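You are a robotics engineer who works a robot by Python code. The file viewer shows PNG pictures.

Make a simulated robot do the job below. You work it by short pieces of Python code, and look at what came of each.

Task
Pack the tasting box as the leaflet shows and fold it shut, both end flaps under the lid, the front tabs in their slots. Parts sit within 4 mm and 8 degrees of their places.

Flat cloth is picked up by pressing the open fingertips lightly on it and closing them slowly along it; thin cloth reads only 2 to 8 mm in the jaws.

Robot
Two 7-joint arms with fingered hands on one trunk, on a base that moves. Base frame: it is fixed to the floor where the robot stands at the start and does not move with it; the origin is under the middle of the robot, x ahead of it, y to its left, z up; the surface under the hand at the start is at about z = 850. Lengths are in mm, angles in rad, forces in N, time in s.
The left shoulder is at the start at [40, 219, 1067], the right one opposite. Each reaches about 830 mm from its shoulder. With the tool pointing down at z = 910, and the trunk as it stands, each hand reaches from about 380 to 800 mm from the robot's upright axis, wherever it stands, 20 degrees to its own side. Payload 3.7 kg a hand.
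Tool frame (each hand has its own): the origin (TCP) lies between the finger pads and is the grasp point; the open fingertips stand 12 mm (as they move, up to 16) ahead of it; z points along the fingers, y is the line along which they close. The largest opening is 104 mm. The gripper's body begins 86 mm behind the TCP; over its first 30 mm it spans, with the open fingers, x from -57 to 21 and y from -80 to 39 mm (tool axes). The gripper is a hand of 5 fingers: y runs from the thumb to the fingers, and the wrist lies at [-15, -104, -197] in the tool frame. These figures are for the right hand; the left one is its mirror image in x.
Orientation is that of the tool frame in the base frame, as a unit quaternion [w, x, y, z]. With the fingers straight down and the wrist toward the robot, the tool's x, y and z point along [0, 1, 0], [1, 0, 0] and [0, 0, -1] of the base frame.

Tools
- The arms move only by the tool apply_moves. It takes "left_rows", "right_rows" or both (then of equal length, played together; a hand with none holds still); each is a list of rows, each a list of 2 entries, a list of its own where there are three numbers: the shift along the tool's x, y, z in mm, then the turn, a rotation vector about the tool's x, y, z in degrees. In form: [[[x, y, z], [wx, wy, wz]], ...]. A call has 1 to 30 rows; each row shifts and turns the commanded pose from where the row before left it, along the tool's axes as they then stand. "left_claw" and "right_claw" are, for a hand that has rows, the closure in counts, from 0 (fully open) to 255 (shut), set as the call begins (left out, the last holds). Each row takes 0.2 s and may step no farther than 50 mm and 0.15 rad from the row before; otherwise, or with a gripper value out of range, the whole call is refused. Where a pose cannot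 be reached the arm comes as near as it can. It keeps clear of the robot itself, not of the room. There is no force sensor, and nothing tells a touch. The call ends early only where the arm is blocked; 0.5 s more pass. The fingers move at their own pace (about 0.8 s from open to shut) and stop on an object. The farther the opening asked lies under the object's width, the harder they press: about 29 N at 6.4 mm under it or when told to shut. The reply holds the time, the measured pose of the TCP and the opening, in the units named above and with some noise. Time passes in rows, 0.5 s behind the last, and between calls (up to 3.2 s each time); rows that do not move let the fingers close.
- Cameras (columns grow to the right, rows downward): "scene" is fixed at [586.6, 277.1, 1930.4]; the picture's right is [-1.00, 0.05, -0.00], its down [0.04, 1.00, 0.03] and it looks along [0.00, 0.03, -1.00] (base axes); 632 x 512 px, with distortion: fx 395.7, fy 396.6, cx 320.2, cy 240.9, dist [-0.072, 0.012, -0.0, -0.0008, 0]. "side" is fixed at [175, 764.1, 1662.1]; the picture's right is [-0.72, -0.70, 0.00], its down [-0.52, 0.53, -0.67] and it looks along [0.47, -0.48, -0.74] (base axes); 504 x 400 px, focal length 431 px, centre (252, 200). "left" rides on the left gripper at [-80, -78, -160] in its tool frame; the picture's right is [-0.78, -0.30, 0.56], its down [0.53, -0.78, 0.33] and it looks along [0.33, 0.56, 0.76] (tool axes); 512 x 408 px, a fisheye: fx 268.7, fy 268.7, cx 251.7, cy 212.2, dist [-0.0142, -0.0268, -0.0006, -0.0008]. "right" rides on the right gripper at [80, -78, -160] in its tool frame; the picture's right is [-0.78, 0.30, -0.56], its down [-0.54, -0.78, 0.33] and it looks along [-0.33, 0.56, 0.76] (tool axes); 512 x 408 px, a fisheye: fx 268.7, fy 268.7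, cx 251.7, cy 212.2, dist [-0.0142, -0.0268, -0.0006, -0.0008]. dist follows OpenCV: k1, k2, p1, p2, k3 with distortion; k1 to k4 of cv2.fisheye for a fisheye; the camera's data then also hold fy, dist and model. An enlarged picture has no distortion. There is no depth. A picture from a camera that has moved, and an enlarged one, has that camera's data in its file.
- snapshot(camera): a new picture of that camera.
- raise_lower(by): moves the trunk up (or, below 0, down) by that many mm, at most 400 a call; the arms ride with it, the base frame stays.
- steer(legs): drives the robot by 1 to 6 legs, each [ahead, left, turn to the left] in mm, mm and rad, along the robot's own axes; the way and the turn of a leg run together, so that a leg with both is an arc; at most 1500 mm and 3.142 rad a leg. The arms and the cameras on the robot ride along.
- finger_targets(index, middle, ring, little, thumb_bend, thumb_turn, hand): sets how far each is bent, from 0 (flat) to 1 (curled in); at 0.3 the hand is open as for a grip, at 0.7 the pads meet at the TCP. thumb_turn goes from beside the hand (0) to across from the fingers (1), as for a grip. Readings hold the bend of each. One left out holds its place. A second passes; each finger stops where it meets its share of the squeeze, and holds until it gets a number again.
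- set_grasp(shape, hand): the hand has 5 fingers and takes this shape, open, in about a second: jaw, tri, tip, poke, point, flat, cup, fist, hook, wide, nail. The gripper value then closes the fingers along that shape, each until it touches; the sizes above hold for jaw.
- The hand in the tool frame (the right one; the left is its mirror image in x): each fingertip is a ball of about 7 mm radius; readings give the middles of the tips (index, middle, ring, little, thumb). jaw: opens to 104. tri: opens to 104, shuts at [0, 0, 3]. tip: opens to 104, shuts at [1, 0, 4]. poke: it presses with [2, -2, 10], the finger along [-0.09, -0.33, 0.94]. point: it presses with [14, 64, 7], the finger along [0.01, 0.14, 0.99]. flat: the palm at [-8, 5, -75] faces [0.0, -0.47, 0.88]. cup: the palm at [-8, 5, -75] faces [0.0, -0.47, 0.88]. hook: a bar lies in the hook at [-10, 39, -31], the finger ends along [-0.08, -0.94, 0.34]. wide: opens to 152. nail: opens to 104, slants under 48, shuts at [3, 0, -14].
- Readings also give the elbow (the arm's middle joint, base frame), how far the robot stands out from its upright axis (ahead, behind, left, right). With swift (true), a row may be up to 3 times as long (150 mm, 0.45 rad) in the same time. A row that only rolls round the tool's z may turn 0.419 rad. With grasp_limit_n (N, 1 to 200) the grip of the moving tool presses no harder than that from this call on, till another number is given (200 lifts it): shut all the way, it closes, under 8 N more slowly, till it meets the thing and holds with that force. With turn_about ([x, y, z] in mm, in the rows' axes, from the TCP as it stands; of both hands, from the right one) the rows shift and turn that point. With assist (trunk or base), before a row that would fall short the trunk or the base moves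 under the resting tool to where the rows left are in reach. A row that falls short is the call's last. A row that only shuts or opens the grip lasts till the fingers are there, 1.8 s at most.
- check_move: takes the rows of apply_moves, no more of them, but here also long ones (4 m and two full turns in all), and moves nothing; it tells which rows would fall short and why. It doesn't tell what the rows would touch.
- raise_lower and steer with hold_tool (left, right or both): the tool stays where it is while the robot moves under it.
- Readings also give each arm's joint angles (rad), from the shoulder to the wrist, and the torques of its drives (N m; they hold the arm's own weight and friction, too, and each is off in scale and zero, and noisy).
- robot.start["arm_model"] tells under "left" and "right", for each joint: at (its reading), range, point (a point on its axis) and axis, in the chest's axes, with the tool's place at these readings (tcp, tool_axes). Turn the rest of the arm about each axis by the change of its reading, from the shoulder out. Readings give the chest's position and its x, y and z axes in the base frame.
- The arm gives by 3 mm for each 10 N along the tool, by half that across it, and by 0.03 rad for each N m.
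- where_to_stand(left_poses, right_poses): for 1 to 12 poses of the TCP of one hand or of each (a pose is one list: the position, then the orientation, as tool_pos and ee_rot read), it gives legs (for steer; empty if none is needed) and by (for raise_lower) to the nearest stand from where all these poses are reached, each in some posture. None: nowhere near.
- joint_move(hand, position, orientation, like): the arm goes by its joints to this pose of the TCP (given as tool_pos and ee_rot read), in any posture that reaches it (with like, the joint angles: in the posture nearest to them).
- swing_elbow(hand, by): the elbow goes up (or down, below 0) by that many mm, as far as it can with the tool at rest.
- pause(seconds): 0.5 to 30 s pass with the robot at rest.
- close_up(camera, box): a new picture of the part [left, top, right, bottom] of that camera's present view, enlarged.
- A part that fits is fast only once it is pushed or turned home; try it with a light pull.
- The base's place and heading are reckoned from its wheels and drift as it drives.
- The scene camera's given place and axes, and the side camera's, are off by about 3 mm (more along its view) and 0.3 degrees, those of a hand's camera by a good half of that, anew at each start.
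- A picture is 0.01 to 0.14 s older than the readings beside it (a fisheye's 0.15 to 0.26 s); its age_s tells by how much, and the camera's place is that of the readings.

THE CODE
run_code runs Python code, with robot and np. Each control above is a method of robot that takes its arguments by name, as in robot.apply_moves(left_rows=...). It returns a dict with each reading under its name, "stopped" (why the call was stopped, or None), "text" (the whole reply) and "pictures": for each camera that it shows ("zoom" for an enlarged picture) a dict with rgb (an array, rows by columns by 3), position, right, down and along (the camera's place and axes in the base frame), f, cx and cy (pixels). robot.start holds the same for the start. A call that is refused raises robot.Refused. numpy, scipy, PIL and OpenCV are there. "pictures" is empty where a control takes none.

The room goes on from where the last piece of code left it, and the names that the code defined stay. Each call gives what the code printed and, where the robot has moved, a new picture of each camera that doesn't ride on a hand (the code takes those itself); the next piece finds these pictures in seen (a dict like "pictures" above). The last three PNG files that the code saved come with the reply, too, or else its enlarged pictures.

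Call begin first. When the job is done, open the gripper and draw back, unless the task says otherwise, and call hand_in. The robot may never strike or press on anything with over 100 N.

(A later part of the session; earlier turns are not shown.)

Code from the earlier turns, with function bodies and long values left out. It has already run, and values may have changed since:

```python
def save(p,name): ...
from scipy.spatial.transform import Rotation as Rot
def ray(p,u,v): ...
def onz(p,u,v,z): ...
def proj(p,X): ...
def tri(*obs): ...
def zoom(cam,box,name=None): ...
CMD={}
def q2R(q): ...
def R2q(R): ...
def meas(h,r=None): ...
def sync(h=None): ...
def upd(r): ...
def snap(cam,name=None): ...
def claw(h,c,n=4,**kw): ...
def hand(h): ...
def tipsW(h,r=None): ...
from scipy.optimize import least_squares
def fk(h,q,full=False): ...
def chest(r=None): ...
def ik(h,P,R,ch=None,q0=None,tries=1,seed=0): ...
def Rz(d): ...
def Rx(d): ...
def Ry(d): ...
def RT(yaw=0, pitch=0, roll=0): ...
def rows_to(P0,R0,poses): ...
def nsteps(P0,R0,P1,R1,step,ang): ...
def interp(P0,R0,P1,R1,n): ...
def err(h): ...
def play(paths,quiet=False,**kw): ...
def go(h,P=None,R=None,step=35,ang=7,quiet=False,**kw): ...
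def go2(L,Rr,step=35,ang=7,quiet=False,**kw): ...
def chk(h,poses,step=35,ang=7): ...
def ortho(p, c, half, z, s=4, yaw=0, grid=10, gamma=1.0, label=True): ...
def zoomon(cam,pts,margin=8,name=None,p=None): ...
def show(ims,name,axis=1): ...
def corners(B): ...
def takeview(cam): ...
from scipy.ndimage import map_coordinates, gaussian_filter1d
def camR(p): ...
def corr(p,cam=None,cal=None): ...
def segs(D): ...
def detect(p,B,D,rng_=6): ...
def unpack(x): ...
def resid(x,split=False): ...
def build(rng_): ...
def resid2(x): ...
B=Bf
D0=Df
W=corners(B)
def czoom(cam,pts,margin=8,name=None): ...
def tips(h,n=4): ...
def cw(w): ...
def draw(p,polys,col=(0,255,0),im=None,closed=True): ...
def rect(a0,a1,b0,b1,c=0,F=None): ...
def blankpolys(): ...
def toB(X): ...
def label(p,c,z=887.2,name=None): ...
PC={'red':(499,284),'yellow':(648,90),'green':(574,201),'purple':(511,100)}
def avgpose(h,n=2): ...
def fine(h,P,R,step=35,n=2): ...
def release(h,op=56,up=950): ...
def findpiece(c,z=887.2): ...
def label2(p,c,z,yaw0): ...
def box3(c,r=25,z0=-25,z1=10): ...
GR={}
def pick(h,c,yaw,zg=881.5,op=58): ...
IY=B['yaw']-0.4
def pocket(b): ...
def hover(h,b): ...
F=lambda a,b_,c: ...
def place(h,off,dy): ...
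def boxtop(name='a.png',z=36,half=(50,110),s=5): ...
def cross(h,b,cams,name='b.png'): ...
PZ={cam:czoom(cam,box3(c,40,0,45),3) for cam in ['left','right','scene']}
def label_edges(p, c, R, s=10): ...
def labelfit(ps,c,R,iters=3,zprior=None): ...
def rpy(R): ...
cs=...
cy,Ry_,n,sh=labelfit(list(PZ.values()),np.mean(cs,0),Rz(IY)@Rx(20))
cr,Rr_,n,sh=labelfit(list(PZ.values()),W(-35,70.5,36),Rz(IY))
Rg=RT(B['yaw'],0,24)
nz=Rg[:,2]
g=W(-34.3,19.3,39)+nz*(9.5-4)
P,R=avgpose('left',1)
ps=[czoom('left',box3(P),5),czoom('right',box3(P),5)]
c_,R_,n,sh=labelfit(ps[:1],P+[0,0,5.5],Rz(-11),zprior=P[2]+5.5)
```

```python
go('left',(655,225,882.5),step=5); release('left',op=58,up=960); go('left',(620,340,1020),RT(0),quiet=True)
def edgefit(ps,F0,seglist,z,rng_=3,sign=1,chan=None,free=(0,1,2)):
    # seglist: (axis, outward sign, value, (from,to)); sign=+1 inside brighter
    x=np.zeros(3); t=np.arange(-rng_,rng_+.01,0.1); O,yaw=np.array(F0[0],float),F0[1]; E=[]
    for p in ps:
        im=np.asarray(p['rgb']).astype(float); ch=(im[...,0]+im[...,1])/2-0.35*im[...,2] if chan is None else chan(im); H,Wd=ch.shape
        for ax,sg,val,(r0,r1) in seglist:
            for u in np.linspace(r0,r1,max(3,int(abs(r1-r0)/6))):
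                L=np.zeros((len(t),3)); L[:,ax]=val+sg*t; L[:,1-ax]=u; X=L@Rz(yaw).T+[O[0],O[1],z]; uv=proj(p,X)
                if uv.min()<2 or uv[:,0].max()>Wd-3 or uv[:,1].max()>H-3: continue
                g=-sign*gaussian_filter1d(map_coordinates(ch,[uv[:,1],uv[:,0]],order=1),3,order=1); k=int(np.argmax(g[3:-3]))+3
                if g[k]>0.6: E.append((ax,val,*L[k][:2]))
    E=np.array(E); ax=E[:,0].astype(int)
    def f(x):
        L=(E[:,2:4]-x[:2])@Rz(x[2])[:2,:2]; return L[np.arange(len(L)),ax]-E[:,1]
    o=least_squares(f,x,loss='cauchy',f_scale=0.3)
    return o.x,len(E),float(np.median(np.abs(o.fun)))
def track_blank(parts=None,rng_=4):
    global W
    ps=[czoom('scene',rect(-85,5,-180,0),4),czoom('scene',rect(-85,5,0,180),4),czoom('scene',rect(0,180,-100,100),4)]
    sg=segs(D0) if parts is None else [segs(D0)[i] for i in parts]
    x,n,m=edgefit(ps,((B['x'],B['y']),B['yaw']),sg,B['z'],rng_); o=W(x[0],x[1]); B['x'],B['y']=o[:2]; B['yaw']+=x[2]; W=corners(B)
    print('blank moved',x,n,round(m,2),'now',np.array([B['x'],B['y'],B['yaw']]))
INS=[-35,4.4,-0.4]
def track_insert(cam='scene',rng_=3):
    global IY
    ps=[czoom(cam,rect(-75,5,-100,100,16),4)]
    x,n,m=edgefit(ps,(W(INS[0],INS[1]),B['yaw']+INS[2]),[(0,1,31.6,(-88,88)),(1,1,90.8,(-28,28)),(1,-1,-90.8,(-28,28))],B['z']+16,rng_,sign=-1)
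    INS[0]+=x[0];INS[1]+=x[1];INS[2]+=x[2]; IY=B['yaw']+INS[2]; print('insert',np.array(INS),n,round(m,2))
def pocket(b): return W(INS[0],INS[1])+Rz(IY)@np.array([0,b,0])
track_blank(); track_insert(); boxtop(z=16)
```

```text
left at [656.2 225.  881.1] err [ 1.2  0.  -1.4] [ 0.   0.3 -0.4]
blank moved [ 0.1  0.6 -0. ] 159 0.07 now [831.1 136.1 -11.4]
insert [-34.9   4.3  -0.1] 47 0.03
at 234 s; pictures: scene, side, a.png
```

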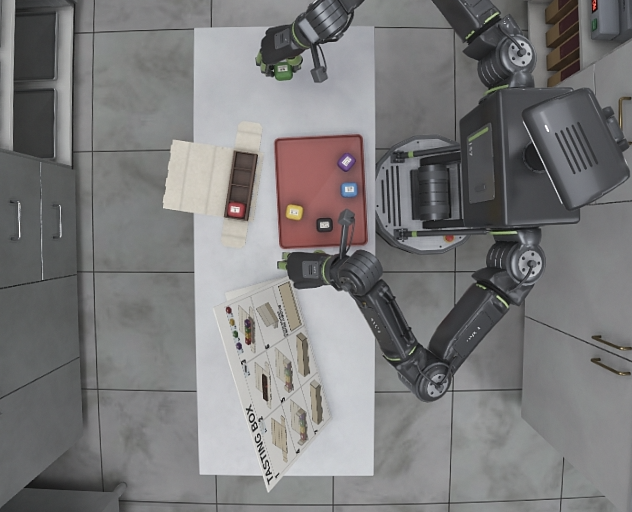

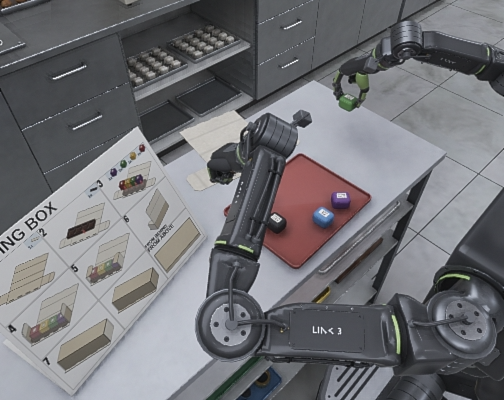

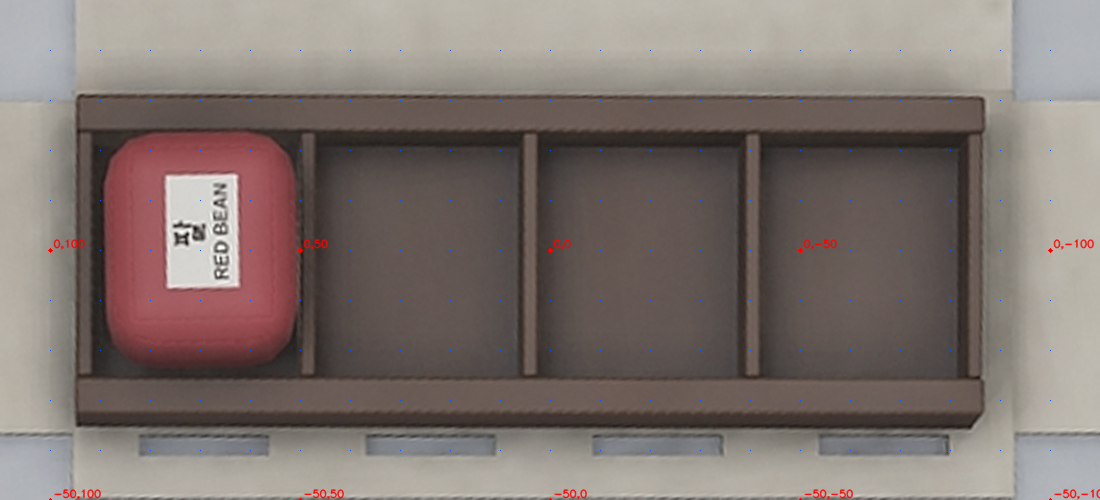

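```python
g=pocket(22); claw('left',cw(76),n=1)
go('left',(g[0],g[1],950),RT(IY),quiet=True); fine('left',(g[0]-1,g[1],890),RT(IY),step=15); go('left',(g[0]-1,g[1],866.5),step=6)
claw('left',255,n=6,grasp_limit_n=12); hand('left')
P0=CMD['left'][0].copy(); go('left',P0+[0,0,4],step=2,quiet=True)
ps=[czoom('scene',rect(-75,5,-100,100,16),4)]
def insoff(z):
    ps=[czoom('scene',rect(-75,5,-100,100,16),4)]
    x,n,m=edgefit(ps,(W(-34.2,0),B['yaw']),[(0,1,31.6,(-88,-35)),(1,1,90.8,(-28,28)),(1,-1,-90.8,(-28,28))],B['z']+z,7,sign=-1); print('off',x,n,m); return x,ps[0]
x,p_=insoff(19.5)
go('left',CMD['left'][0]-Rz(IY)@[x[0],x[1],0],step=2); robot.pause(seconds=0.5)
x,p_=insoff(19.5); show(ortho(p_,W(-34.2,0),(50,110),B['z']+19.5,s=5,yaw=B['yaw'],gamma=0.8),'a.png')
```

```text
left at [802.  168.7 866.6] err [ 0.8 -0.1  0.1] [-0.2  0.4  0.1]
left tri w 58.9 bend [0.47, 0.47, 1.0, 1.0, 0.47, 1.0] tips [[-8.6, 37.1, 3.8], [8.6, 37.1, 3.8], [25.2, -6.2, -63.1], [36.2, -7.5, -69.5], [-0.1, -37.3, 3.3]]
off [1.1 5.9 0.1] 26 0.09531108361869123
left at [799.1 163.2 869.9] err [ 0.2  0.  -0.6] [-0.3  0.4  0.3]
off [-0.4  0.8  0.8] 26 0.10305072636778867
at 245 s; pictures: scene, side, a.png
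```

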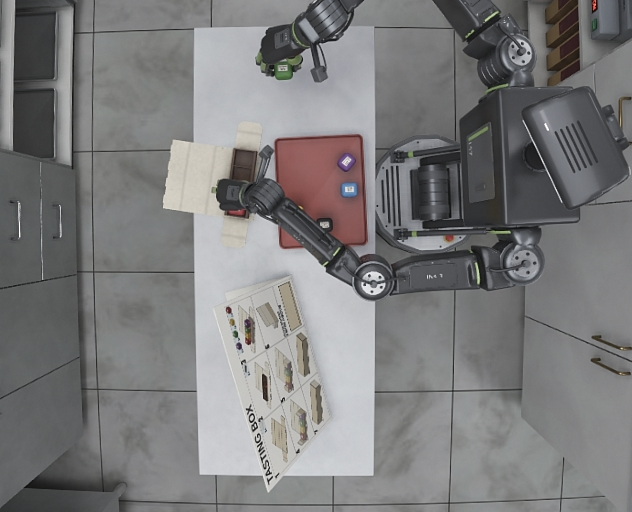

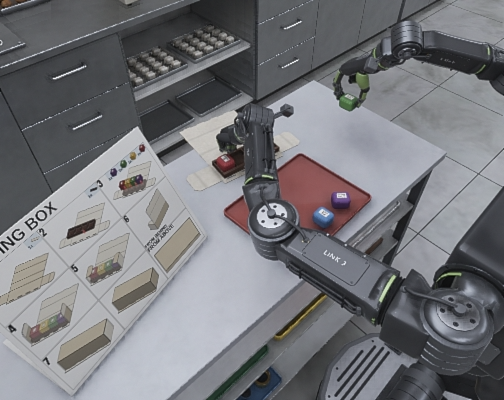

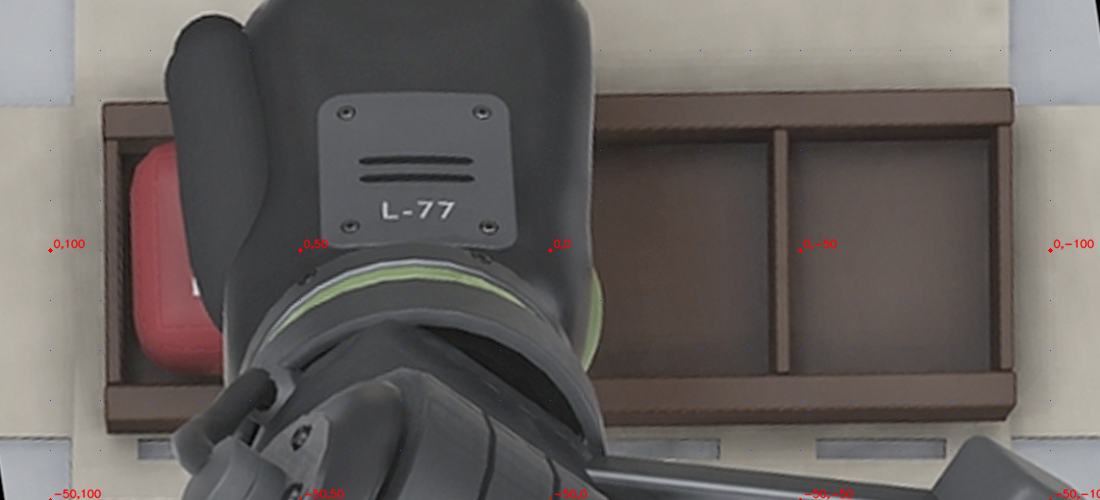

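```python
ICH=lambda im:np.clip(im[...,1],85,255)
def insoff(z):
    ps=[czoom('scene',rect(-75,5,-100,100,16),4)]
    x,n,m=edgefit(ps,(W(-34.2,0),B['yaw']),[(0,1,31.6,(-88,-35)),(0,1,31.6,(80,89)),(1,1,90.8,(-28,28)),(1,-1,-90.8,(-28,28))],B['z']+z,7,sign=-1,chan=ICH); print('off',x,n,m); return x,ps[0]
def track_insert(cam='scene',rng_=5):
    global IY
    ps=[czoom(cam,rect(-75,5,-100,100,16),4)]
    x,n,m=edgefit(ps,(W(INS[0],INS[1]),B['yaw']+INS[2]),[(0,1,31.6,(-88,88)),(1,1,90.8,(-28,28)),(1,-1,-90.8,(-28,28))],B['z']+16,rng_,sign=-1,chan=ICH)
    INS[0]+=x[0];INS[1]+=x[1];INS[2]+=x[2]; IY=B['yaw']+INS[2]; print('insert',np.array(INS),n,round(m,2))
x,p_=insoff(19.5)
go('left',CMD['left'][0]-Rz(IY)@[x[0]-0.3,x[1],0],Rz(-x[2])@CMD['left'][1],step=1); robot.pause(seconds=0.5)
x,p_=insoff(19.5)
P=CMD['left'][0].copy(); P[2]=866.3; go('left',P,step=1.5); x,p_=insoff(16)
release('left',op=76,up=960); go('left',(620,340,1020),RT(0),quiet=True)
INS[:]=[-34.2,0,0]; track_blank(); track_insert(); boxtop(z=16)
```

```text
off [-0.4 -1.6  0.9] 29 0.07544782436378838
left at [799.9 165.6 869.5] err [-0.1  1.  -1. ] [-0.2  0.   0.2]
off [ 0.1 -0.8 -0. ] 29 0.10699917041402784
left at [800.7 164.  865.9] err [ 0.7 -0.6 -0.4] [-0.3  0.   0.2]
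off [-0.1 -0.1 -0.8] 29 0.08992335448485633
blank moved [-0.1 -0.1  0. ] 158 0.07 now [831.  136.  -11.4]
insert [-34.2   0.   -0.8] 47 0.07
at 253 s; pictures: scene, side, a.png
```

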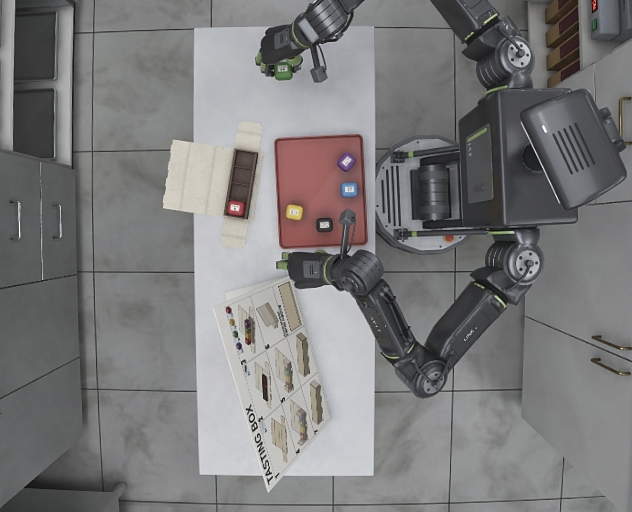

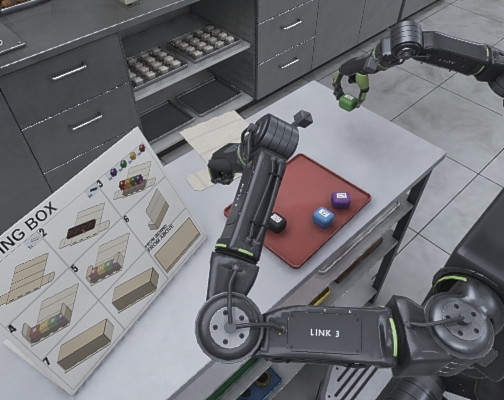

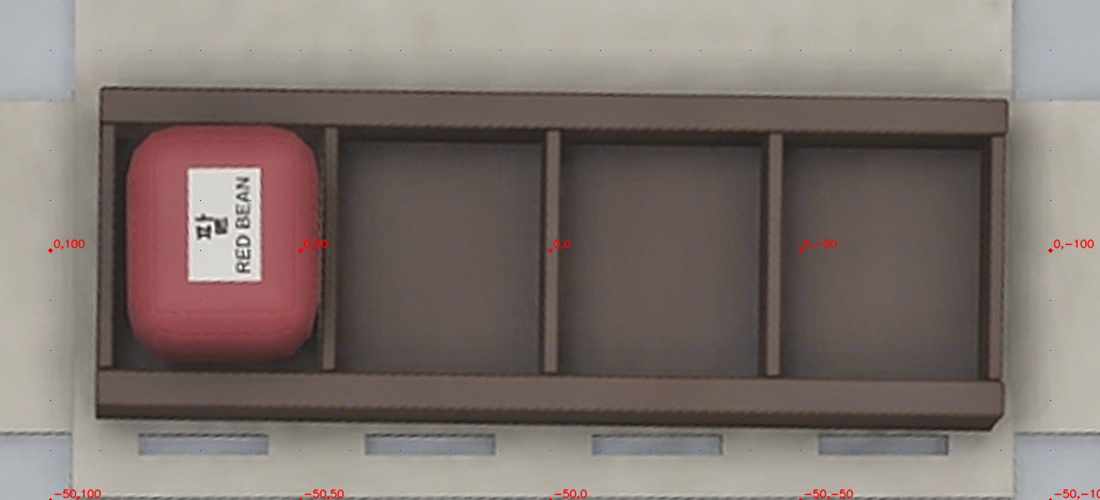

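```python
SLOT=[(1,sg,b+(-sg)*13.2,(-71.0,-69.2)) for b in(-68.8,-22.9,22.9,68.8) for sg in(1,-1)]+[(0,-1,-81.0,(-90,90))]
def rel(h,b,cams=None,pr=True):
    P,R=avgpose(h,1); t=pocket(b); out=[];ims=[]
    for cam in cams or [h]:
        z=czoom(cam,box3(t,36,0,58)+rect(-84,-66,b-62,b+62),3)
        x,n,m=edgefit([z],((B['x'],B['y']),B['yaw']),SLOT,B['z'],2.5)
        d=W(x[0],x[1])+Rz(B['yaw']+x[2])@np.array([-74,b,0])-W(-74,b); z=dict(z); z['position']=z['position']-d
        c0,yw,sz,_=label2(z,P,P[2]+GR['dz'],IY)
        c_,R_,nn,sh=labelfit([z],np.r_[c0,P[2]+GR['dz']],Rz(yw),zprior=P[2]+GR['dz'])
        off=Rz(IY)[:2,:2].T@(c0-t[:2]); r_=rpy(R_)
        if pr: print(cam,'label-pocket',off,'yaw',round(yw-IY,1),'size',np.round(sz,1),'roll,pitch',r_[:2],'cam bias',Rz(IY).T@d,n,round(m,2),'z',P[2])
        F=lambda a,b_,c:t+Rz(IY)@np.array([a,b_,c])
        im=draw(z,[rect(-24.3,24.3,-20.8,20.8,16,F)]); im=draw(z,blankpolys(),(255,0,0),im); im=draw(z,[rect(-11.1,11.1,-7.1,7.1,P[2]+GR['dz']-B['z'],F)],(0,255,255),im); ims.append(im)
        out.append((off,yw-IY,r_[0]))
    return out,ims
GRg=dict(GR)
cc,yw,im=findpiece((656,226))
im0=pick('left',cc,yw)
t=pocket(22.3); zg=887.2-GR['dz']
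go('left',(t[0],t[1],950),RT(IY),quiet=True); fine('left',(t[0],t[1],zg+28),RT(IY),step=15); go('left',(t[0],t[1],zg+19),step=3)
o_,ims=rel('left',22.3,['left','side']); show(ims,'a.png')
```

```text
[655.2 226.1] -12.4 (22.226118087768555, 14.23036003112793)
left at [656.9 226.7 882.9] err [1.7 0.6 1.4] [-0.2  0.1 -0.1]
on tray: label-TCP [0.3 0.5] -0.3 [22.  14.2] dz 4.600000000000023
held 38.1
left at [802.7 165.1 901.2] err [ 0.5  0.5 -0.4] [-0.1 -0.1  0.2]
left label-pocket [-0.3  0.1] yaw 0.5 size [21.8 14. ] roll,pitch [-1.3  0.6] cam bias [0.8 1.2 0. ] 41 0.04 z 901.2
side label-pocket [-0.6  0.6] yaw 0.2 size [22.2 14.2] roll,pitch [1.2 0.8] cam bias [0.  0.3 0. ] 26 0.05 z 901.2
at 271 s; pictures: scene, side, a.png
```

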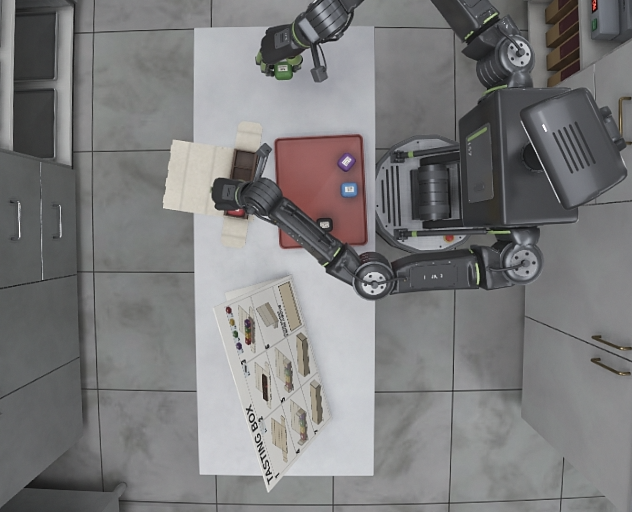

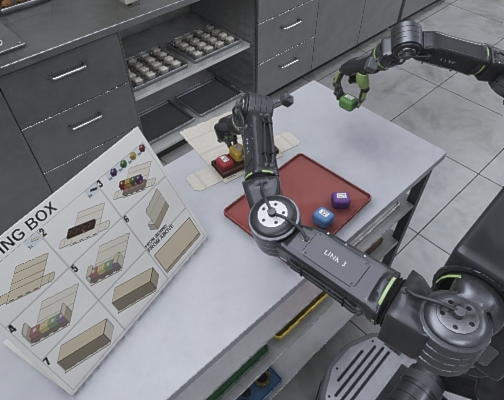

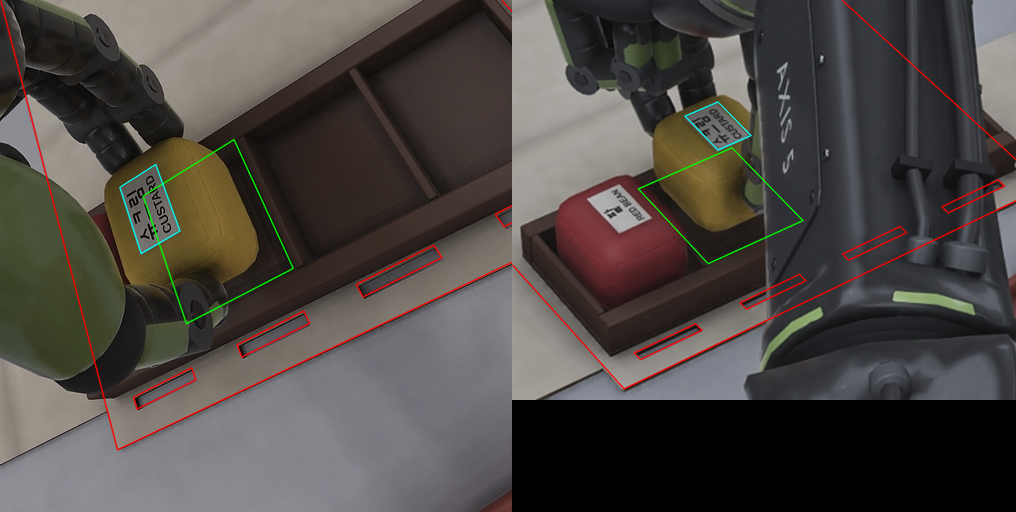

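```python
INS[1]-=0.3
def nudge(h,da,db,dz,dyaw=0,step=2):
    go(h,CMD[h][0]+Rz(IY)@[da,db,dz],Rz(dyaw)@CMD[h][1],step=step,quiet=True)
nudge('left',0.4,-0.6,-3); o_,ims=rel('left',22.3,['left','side'])
if abs(np.mean([o[0][1] for o in o_]))<0.9:
    nudge('left',0,0,-4.5); o_,ims=rel('left',22.3,['left','side'])
show(ims,'a.png'); print(err('left'),zg)
```

```text
left label-pocket [1.2 0.2] yaw 0.2 size [22.  14.2] roll,pitch [-1.3  0.4] cam bias [0.9 1.2 0. ] 41 0.03 z 897.3
side label-pocket [ 1.8 -0.6] yaw 0.4 size [22.3 14.3] roll,pitch [0.4 0.7] cam bias [-0.5  0.3  0. ] 26 0.1 z 897.3
left label-pocket [1.6 0.1] yaw 0.0 size [22.  14.2] roll,pitch [-1.7  0.7] cam bias [0.4 0.8 0. ] 41 0.03 z 893.8
side label-pocket [ 0.9 -0.3] yaw -0.0 size [22.3 14.3] roll,pitch [0.8 0.7] cam bias [0.7 0.2 0. ] 27 0.09 z 893.8
(array([ 1. , -0.4, -0.3]), array([-0.1, -0.1,  0.2])) 882.6
at 273 s; pictures: scene, side, a.png
```

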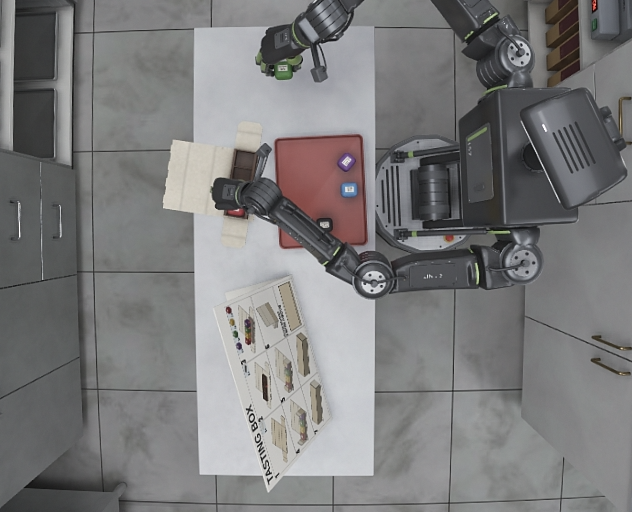

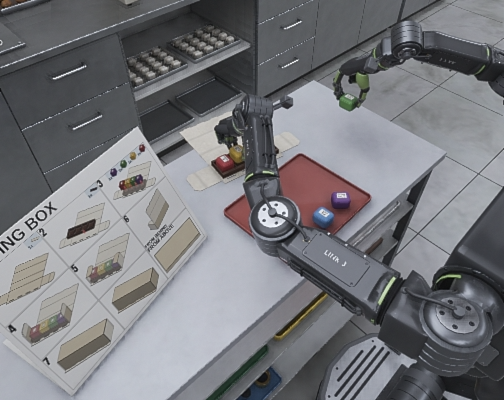

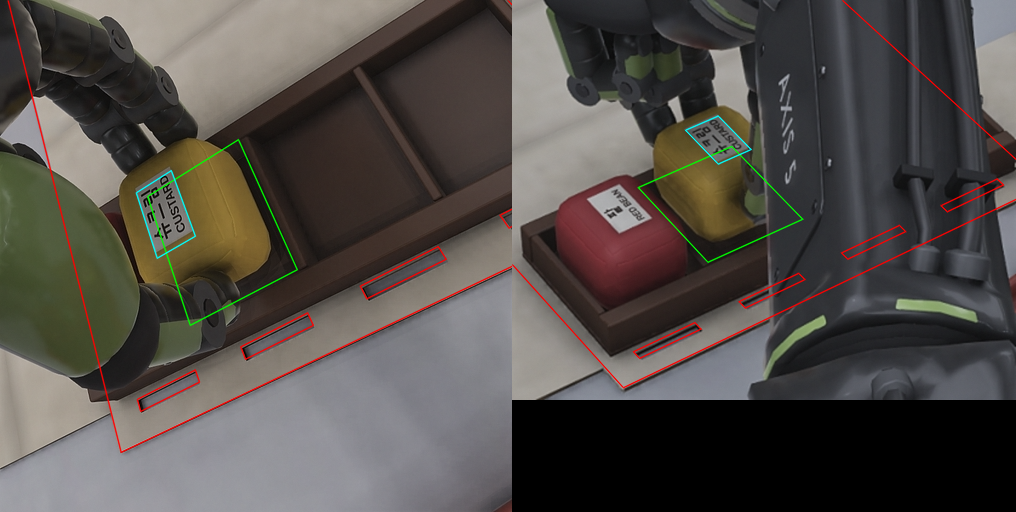

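```python
nudge('left',-0.6,0,-(CMD['left'][0][2]-zg-0.5),step=2.5); o_,ims=rel('left',22.3,['left','side']); print(err('left'))
release('left',op=57,up=960); go('left',(680,300,1020),RT(0),quiet=True); go('left',(540,380,1040),RT(0),quiet=True)
go('right',(680,-20,990),RT(0),quiet=True)
track_blank(); track_insert(); boxtop('c.png')
GR=dict(GRg); zg=887.2-GR['dz']; t=pocket(-22.3)
go('right',(t[0],t[1],950),RT(IY),quiet=True); fine('right',(t[0],t[1],zg+28),RT(IY),step=15); go('right',(t[0],t[1],zg+19),step=3)
o_,ims=rel('right',-22.3,['right','left']); show(ims,'a.png')
```

```text
left label-pocket [0.9 0.7] yaw -0.1 size [22.1 14.2] roll,pitch [-1.1  0.1] cam bias [1.  1.2 0. ] 41 0.04 z 882.4
side label-pocket [ 0.7 -0.2] yaw 0.4 size [22.4 14.3] roll,pitch [0.7 0.5] cam bias [0.  0.3 0. ] 29 0.07 z 882.4
(array([ 0.4,  1.1, -0.7]), array([-0.1, -0.1,  0.2]))
blank moved [ 0.1  0.1 -0. ] 158 0.07 now [831.1 136.1 -11.5]
insert [-34.6  -0.1  -0.7] 47 0.06
right at [794.3 122.2 899.4] err [1.8 1.1 0.3] [ 0.3 -0.4 -0.3]
right label-pocket [1.6 1.3] yaw 0.3 size [22.4 14. ] roll,pitch [ 1.7 -0.1] cam bias [-1.3 -0.7  0. ] 35 0.03 z 899.4
left label-pocket [1.4 3.2] yaw 0.1 size [22.1 10.8] roll,pitch [19.8 -1.6] cam bias [0.3 0.  0. ] 46 0.06 z 899.4
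at 290 s; pictures: scene, side, c.png, a.png
```

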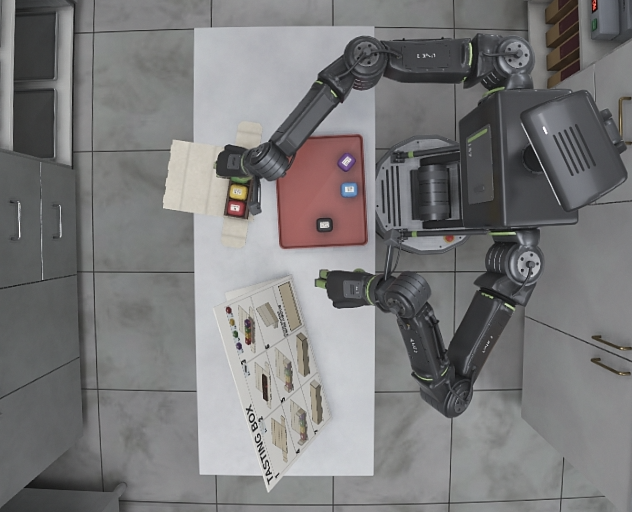

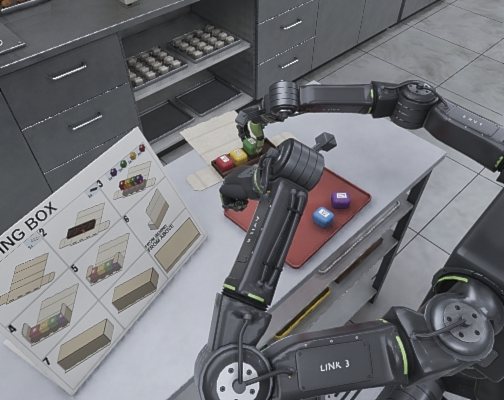

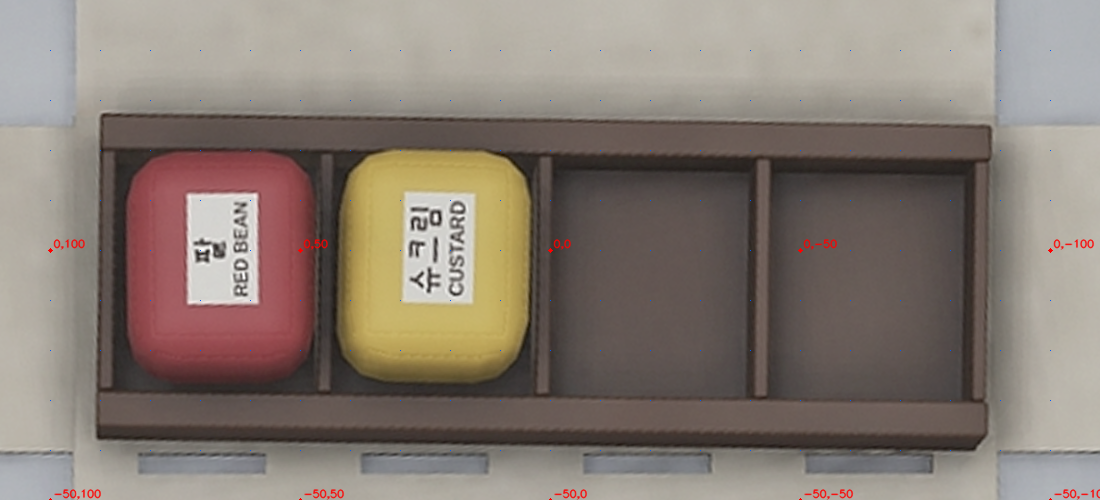

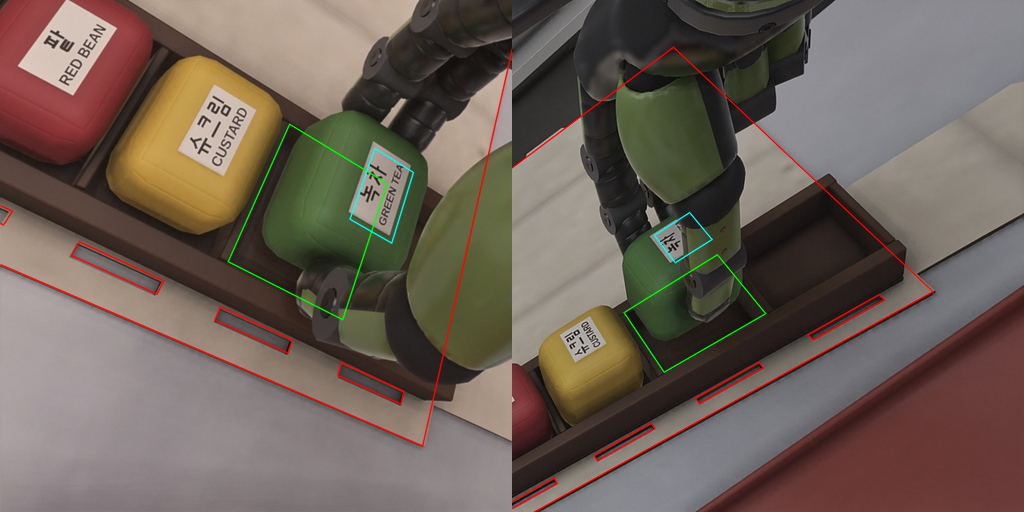

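```python
def servo(h,b,cams,first):
    zg=887.2-GR['dz']; off,dy=first
    for it in range(4):
        nudge(h,-off[0]*0.7,-off[1]*0.8,zg+16.5-CMD[h][0][2],-dy*0.7); o_,ims=rel(h,b,cams); off,dy=o_[0][0],o_[0][1]
        if abs(off[1])<0.55 and abs(off[0])<1.3: break
    else: return False,ims
    nudge(h,0,0,zg+11.5-CMD[h][0][2]); o2,ims=rel(h,b,cams)
    return abs(o2[0][2]-o_[0][2])<2.5,ims
ok,ims=servo('right',-22.3,['right'],(np.array([1.5,1.7]),0.2)); print(ok,err('right')); show(ims,'a.png')
```

```text
right label-pocket [ 1.  -0.3] yaw 0.3 size [22.4 14. ] roll,pitch [1.9 0.1] cam bias [-1.4 -1.1  0. ] 35 0.0 z 896.2
right label-pocket [0.4 0. ] yaw -1.5 size [22.4 14.2] roll,pitch [ 0.8 -0.3] cam bias [-1.1 -2.   0. ] 40 0.05 z 891.2
True (array([ 1.8,  0.4, -0.4]), array([ 0.3, -0.4, -0.2]))
at 293 s; pictures: scene, side, a.png
```

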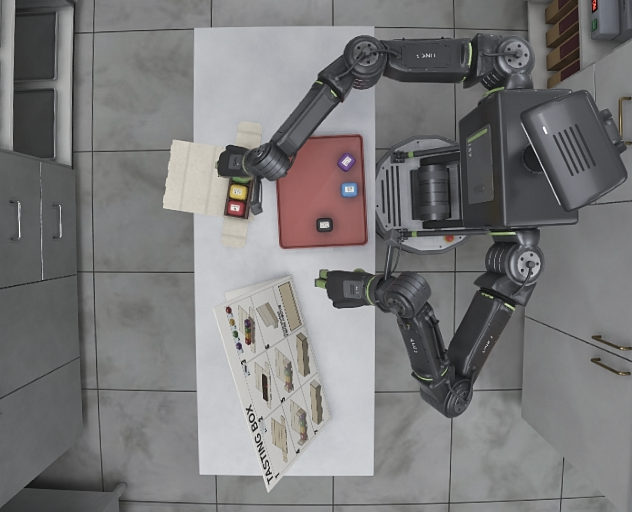

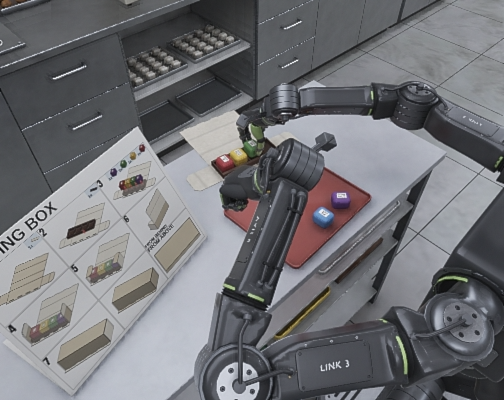

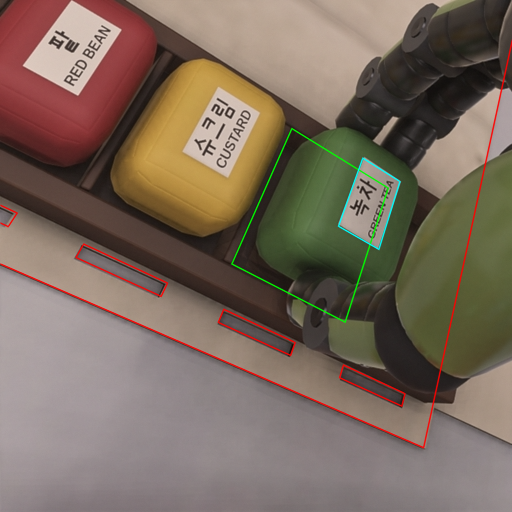

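```python
def finish(h,b,cams):
    zg=887.2-GR['dz']
    nudge(h,0,0,zg+7.5-CMD[h][0][2]); o2,ims=rel(h,b,cams)
    if abs(o2[0][2])>4 or err(h)[0][2]>1.8: print('tilt!'); return False,ims
    nudge(h,0,0,zg+0.8-CMD[h][0][2]); o2,ims=rel(h,b,cams); print(err(h))
    if abs(o2[0][2])>4: print('tilt!'); return False,ims
    release(h,op=57,up=960); return True,ims
ok,ims=finish('right',-22.3,['right']); show(ims,'a.png')
if ok:
    go('right',(680,-20,990),RT(0),quiet=True); track_blank(); track_insert(); boxtop('c.png')
```

```text
right label-pocket [ 0.5 -1.5] yaw 0.3 size [22.3 14.1] roll,pitch [1.4 0.1] cam bias [-1.9 -1.4  0. ] 35 0.0 z 887.4
right label-pocket [ 2.2 -2. ] yaw -0.4 size [22.9 14.5] roll,pitch [ 0.3 -1.2] cam bias [-1.  -1.7  0. ] 41 0.0 z 879.5
(array([ 0.4,  0.2, -1.4]), array([ 0.3, -0.4, -0.2]))
blank moved [-0.1 -0.1  0. ] 158 0.07 now [831.  136.  -11.4]
insert [-34.5   0.1  -0.8] 47 0.07
at 302 s; pictures: scene, side, a.png, c.png
```

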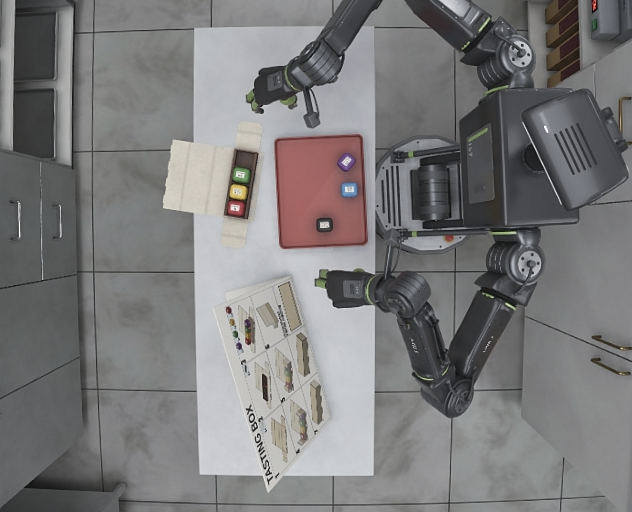

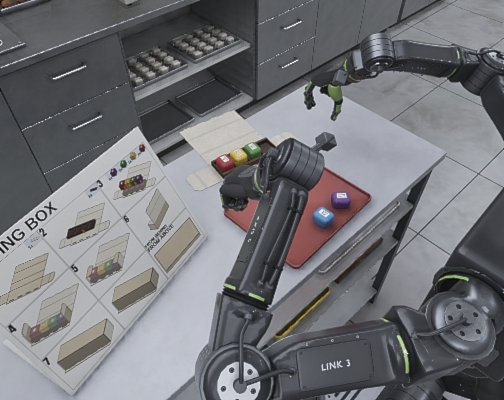

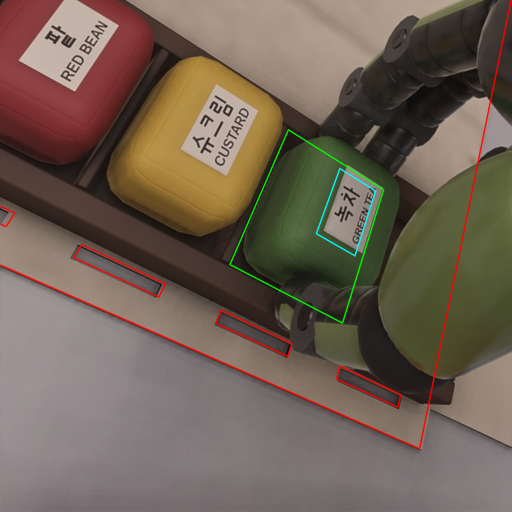

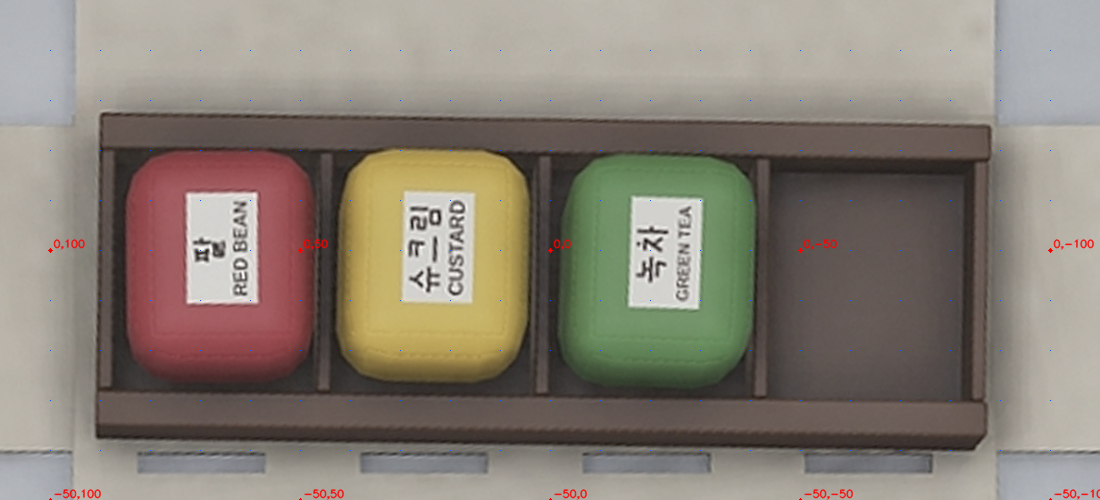

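```python
cc,yw,im=findpiece(PC['purple'])
im0=pick('right',cc,yw)
zg=887.2-GR['dz']; t=pocket(-66.7)
go('right',(t[0],t[1],950),RT(IY),quiet=True); fine('right',(t[0],t[1],zg+28),RT(IY),step=15); go('right',(t[0],t[1],zg+19),step=3)
o_,ims=rel('right',-66.7,['right']); 
ok,ims=servo('right',-66.7,['right'],o_[0][:2]); print(ok,err('right')); show(ims,'a.png')
```

```text
[510.4  99.4] 46.2 (22.13576889038086, 14.135583877563477)
right at [509.   98.6 882.5] err [-1.4 -0.8  1. ] [ 0.2 -0.2 -0.1]
on tray: label-TCP [0.8 0.5] -0.6 [22.2 14.2] dz 4.7000000000000455
held 39.5
right at [783.6  76.6 900.7] err [ 0.5 -1.1 -0.8] [-0.  -0.2 -0.1]
right label-pocket [ 2.3 -0.1] yaw -0.7 size [22.5 14.3] roll,pitch [ 0.6 -0.4] cam bias [ 0.7 -1.1  0. ] 31 0.06 z 900.8
right label-pocket [ 0.8 -0.2] yaw -0.2 size [22.4 14.3] roll,pitch [ 0.6 -0. ] cam bias [-0.9 -1.5  0. ] 31 0.04 z 898.3
right label-pocket [ 1.1 -1. ] yaw -0.3 size [22.9 13.9] roll,pitch [ 4.  -0.3] cam bias [-1.4 -0.9  0. ] 26 0.03 z 894.4
False (array([ 0.9, -1. ,  0.4]), array([-0.1, -0.2, -0.1]))
at 323 s; pictures: scene, side, a.png
```

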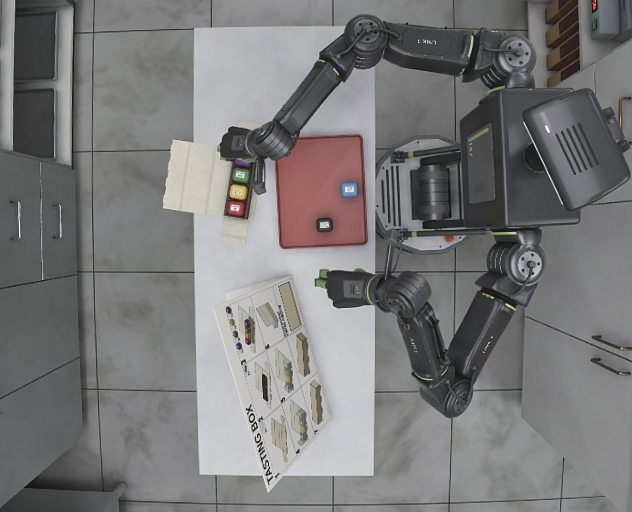

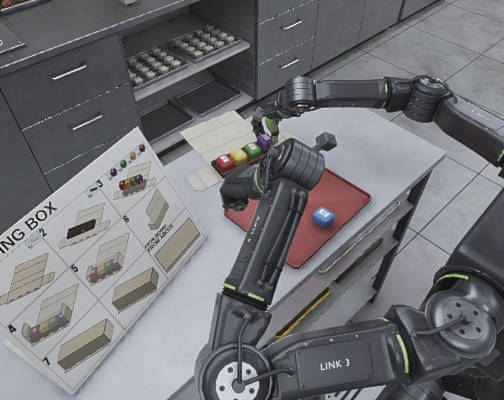

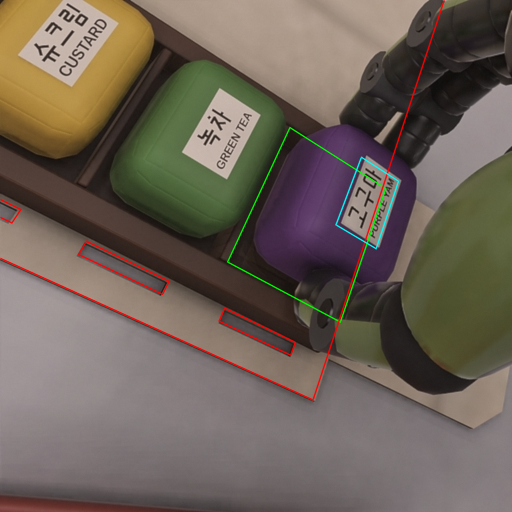

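```python
nudge('right',0,0,4.5); o_,ims=rel('right',-66.7,['right'])
ax=Rz(IY)@[1,0,0]; 
go('right',CMD['right'][0],Rot.from_rotvec(np.radians(-(o_[0][2]-0.3))*ax).as_matrix()@CMD['right'][1],quiet=True)
o_,ims=rel('right',-66.7,['right'])
nudge('right',-0.5*o_[0][0][0],-1.2-o_[0][0][1],-1); o_,ims=rel('right',-66.7,['right'])
nudge('right',0,0,-3.5); o2,ims2=rel('right',-66.7,['right']); show(ims+ims2,'a.png')
```

```text
right label-pocket [0.6 0.2] yaw -0.2 size [22.3 14.2] roll,pitch [1.1 0.1] cam bias [-2.1 -1.2  0. ] 25 0.03 z 897.3
right label-pocket [ 0.7 -0.8] yaw 0.1 size [22.3 14.3] roll,pitch [0.6 0.5] cam bias [-1.2 -1.9  0. ] 26 0.04 z 898.2
right label-pocket [ 0.7 -0.7] yaw 0.1 size [22.3 14.3] roll,pitch [0.4 0.4] cam bias [-0.6 -1.9  0. ] 31 0.0 z 896.7
right label-pocket [-0.7 -0.4] yaw 0.1 size [22.2 14.2] roll,pitch [0.7 0.8] cam bias [-1.7 -2.   0. ] 25 0.06 z 894.9
at 328 s; pictures: scene, side, a.png
```

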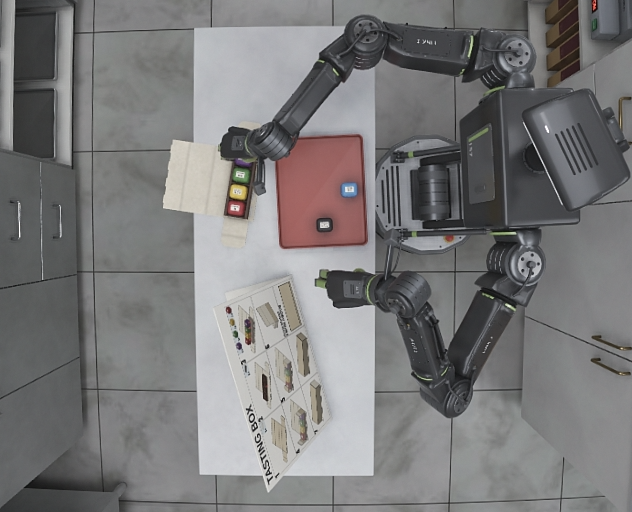

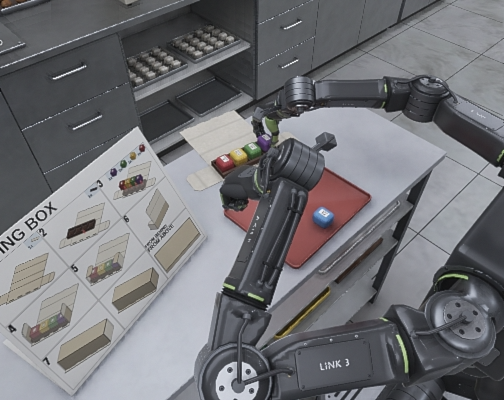

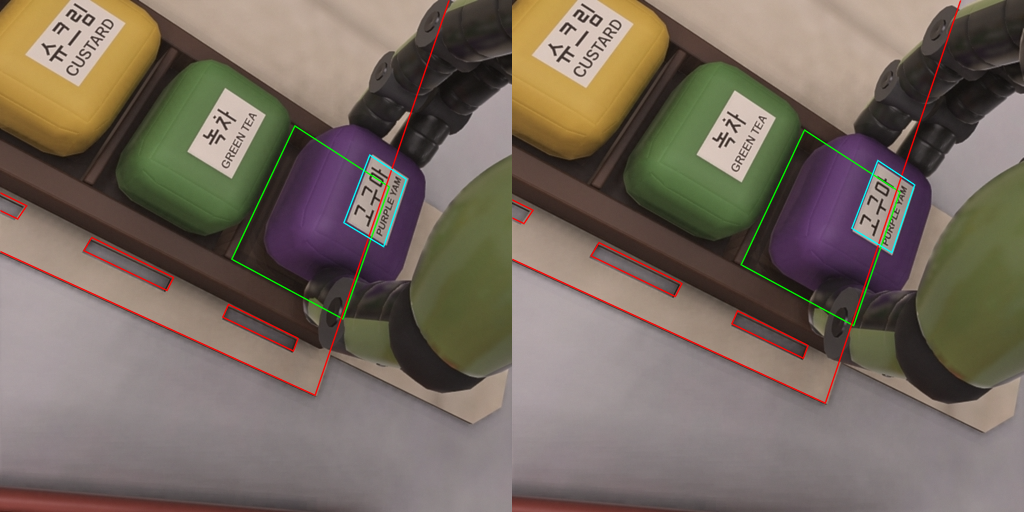

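```python
good=True
for k in range(2):
    nudge('right',0,-0.2,-2); o2,ims2=rel('right',-66.7,['right'])
    if abs(o2[0][2])>2.8: good=False; break
if good:
    ok,ims2=finish('right',-66.7,['right'])
    if ok:
        go('right',(680,-20,990),RT(0),quiet=True); track_blank(); track_insert(); boxtop('c.png')
show(ims2,'a.png')
```

```text
right label-pocket [ 0.3 -1.3] yaw -0.3 size [22.8 14.7] roll,pitch [-1.9 -0.7] cam bias [-1.9 -2.1  0. ] 25 0.0 z 890.5
right label-pocket [-0.5 -0.4] yaw -0.2 size [22.5 14.5] roll,pitch [-1.6 -0.4] cam bias [-1.1 -0.1  0. ] 31 0.0 z 890.0
right label-pocket [-0.5 -0.4] yaw -0.1 size [22.5 14.6] roll,pitch [-1.8 -0.3] cam bias [-1.1 -0.1  0. ] 31 0.0 z 890.1
right label-pocket [-0.3 -0.9] yaw -0.5 size [22.3 14.4] roll,pitch [-0.6  0.1] cam bias [-1.5 -0.6  0. ] 25 0.0 z 883.1
(array([ 0.1, -1.3, -0.2]), array([ 0.2,  0.2, -0. ]))
blank moved [0. 0. 0.] 157 0.08 now [831.  136.1 -11.4]
insert [-34.5   0.   -0.8] 47 0.07
at 338 s; pictures: scene, side, c.png, a.png
```

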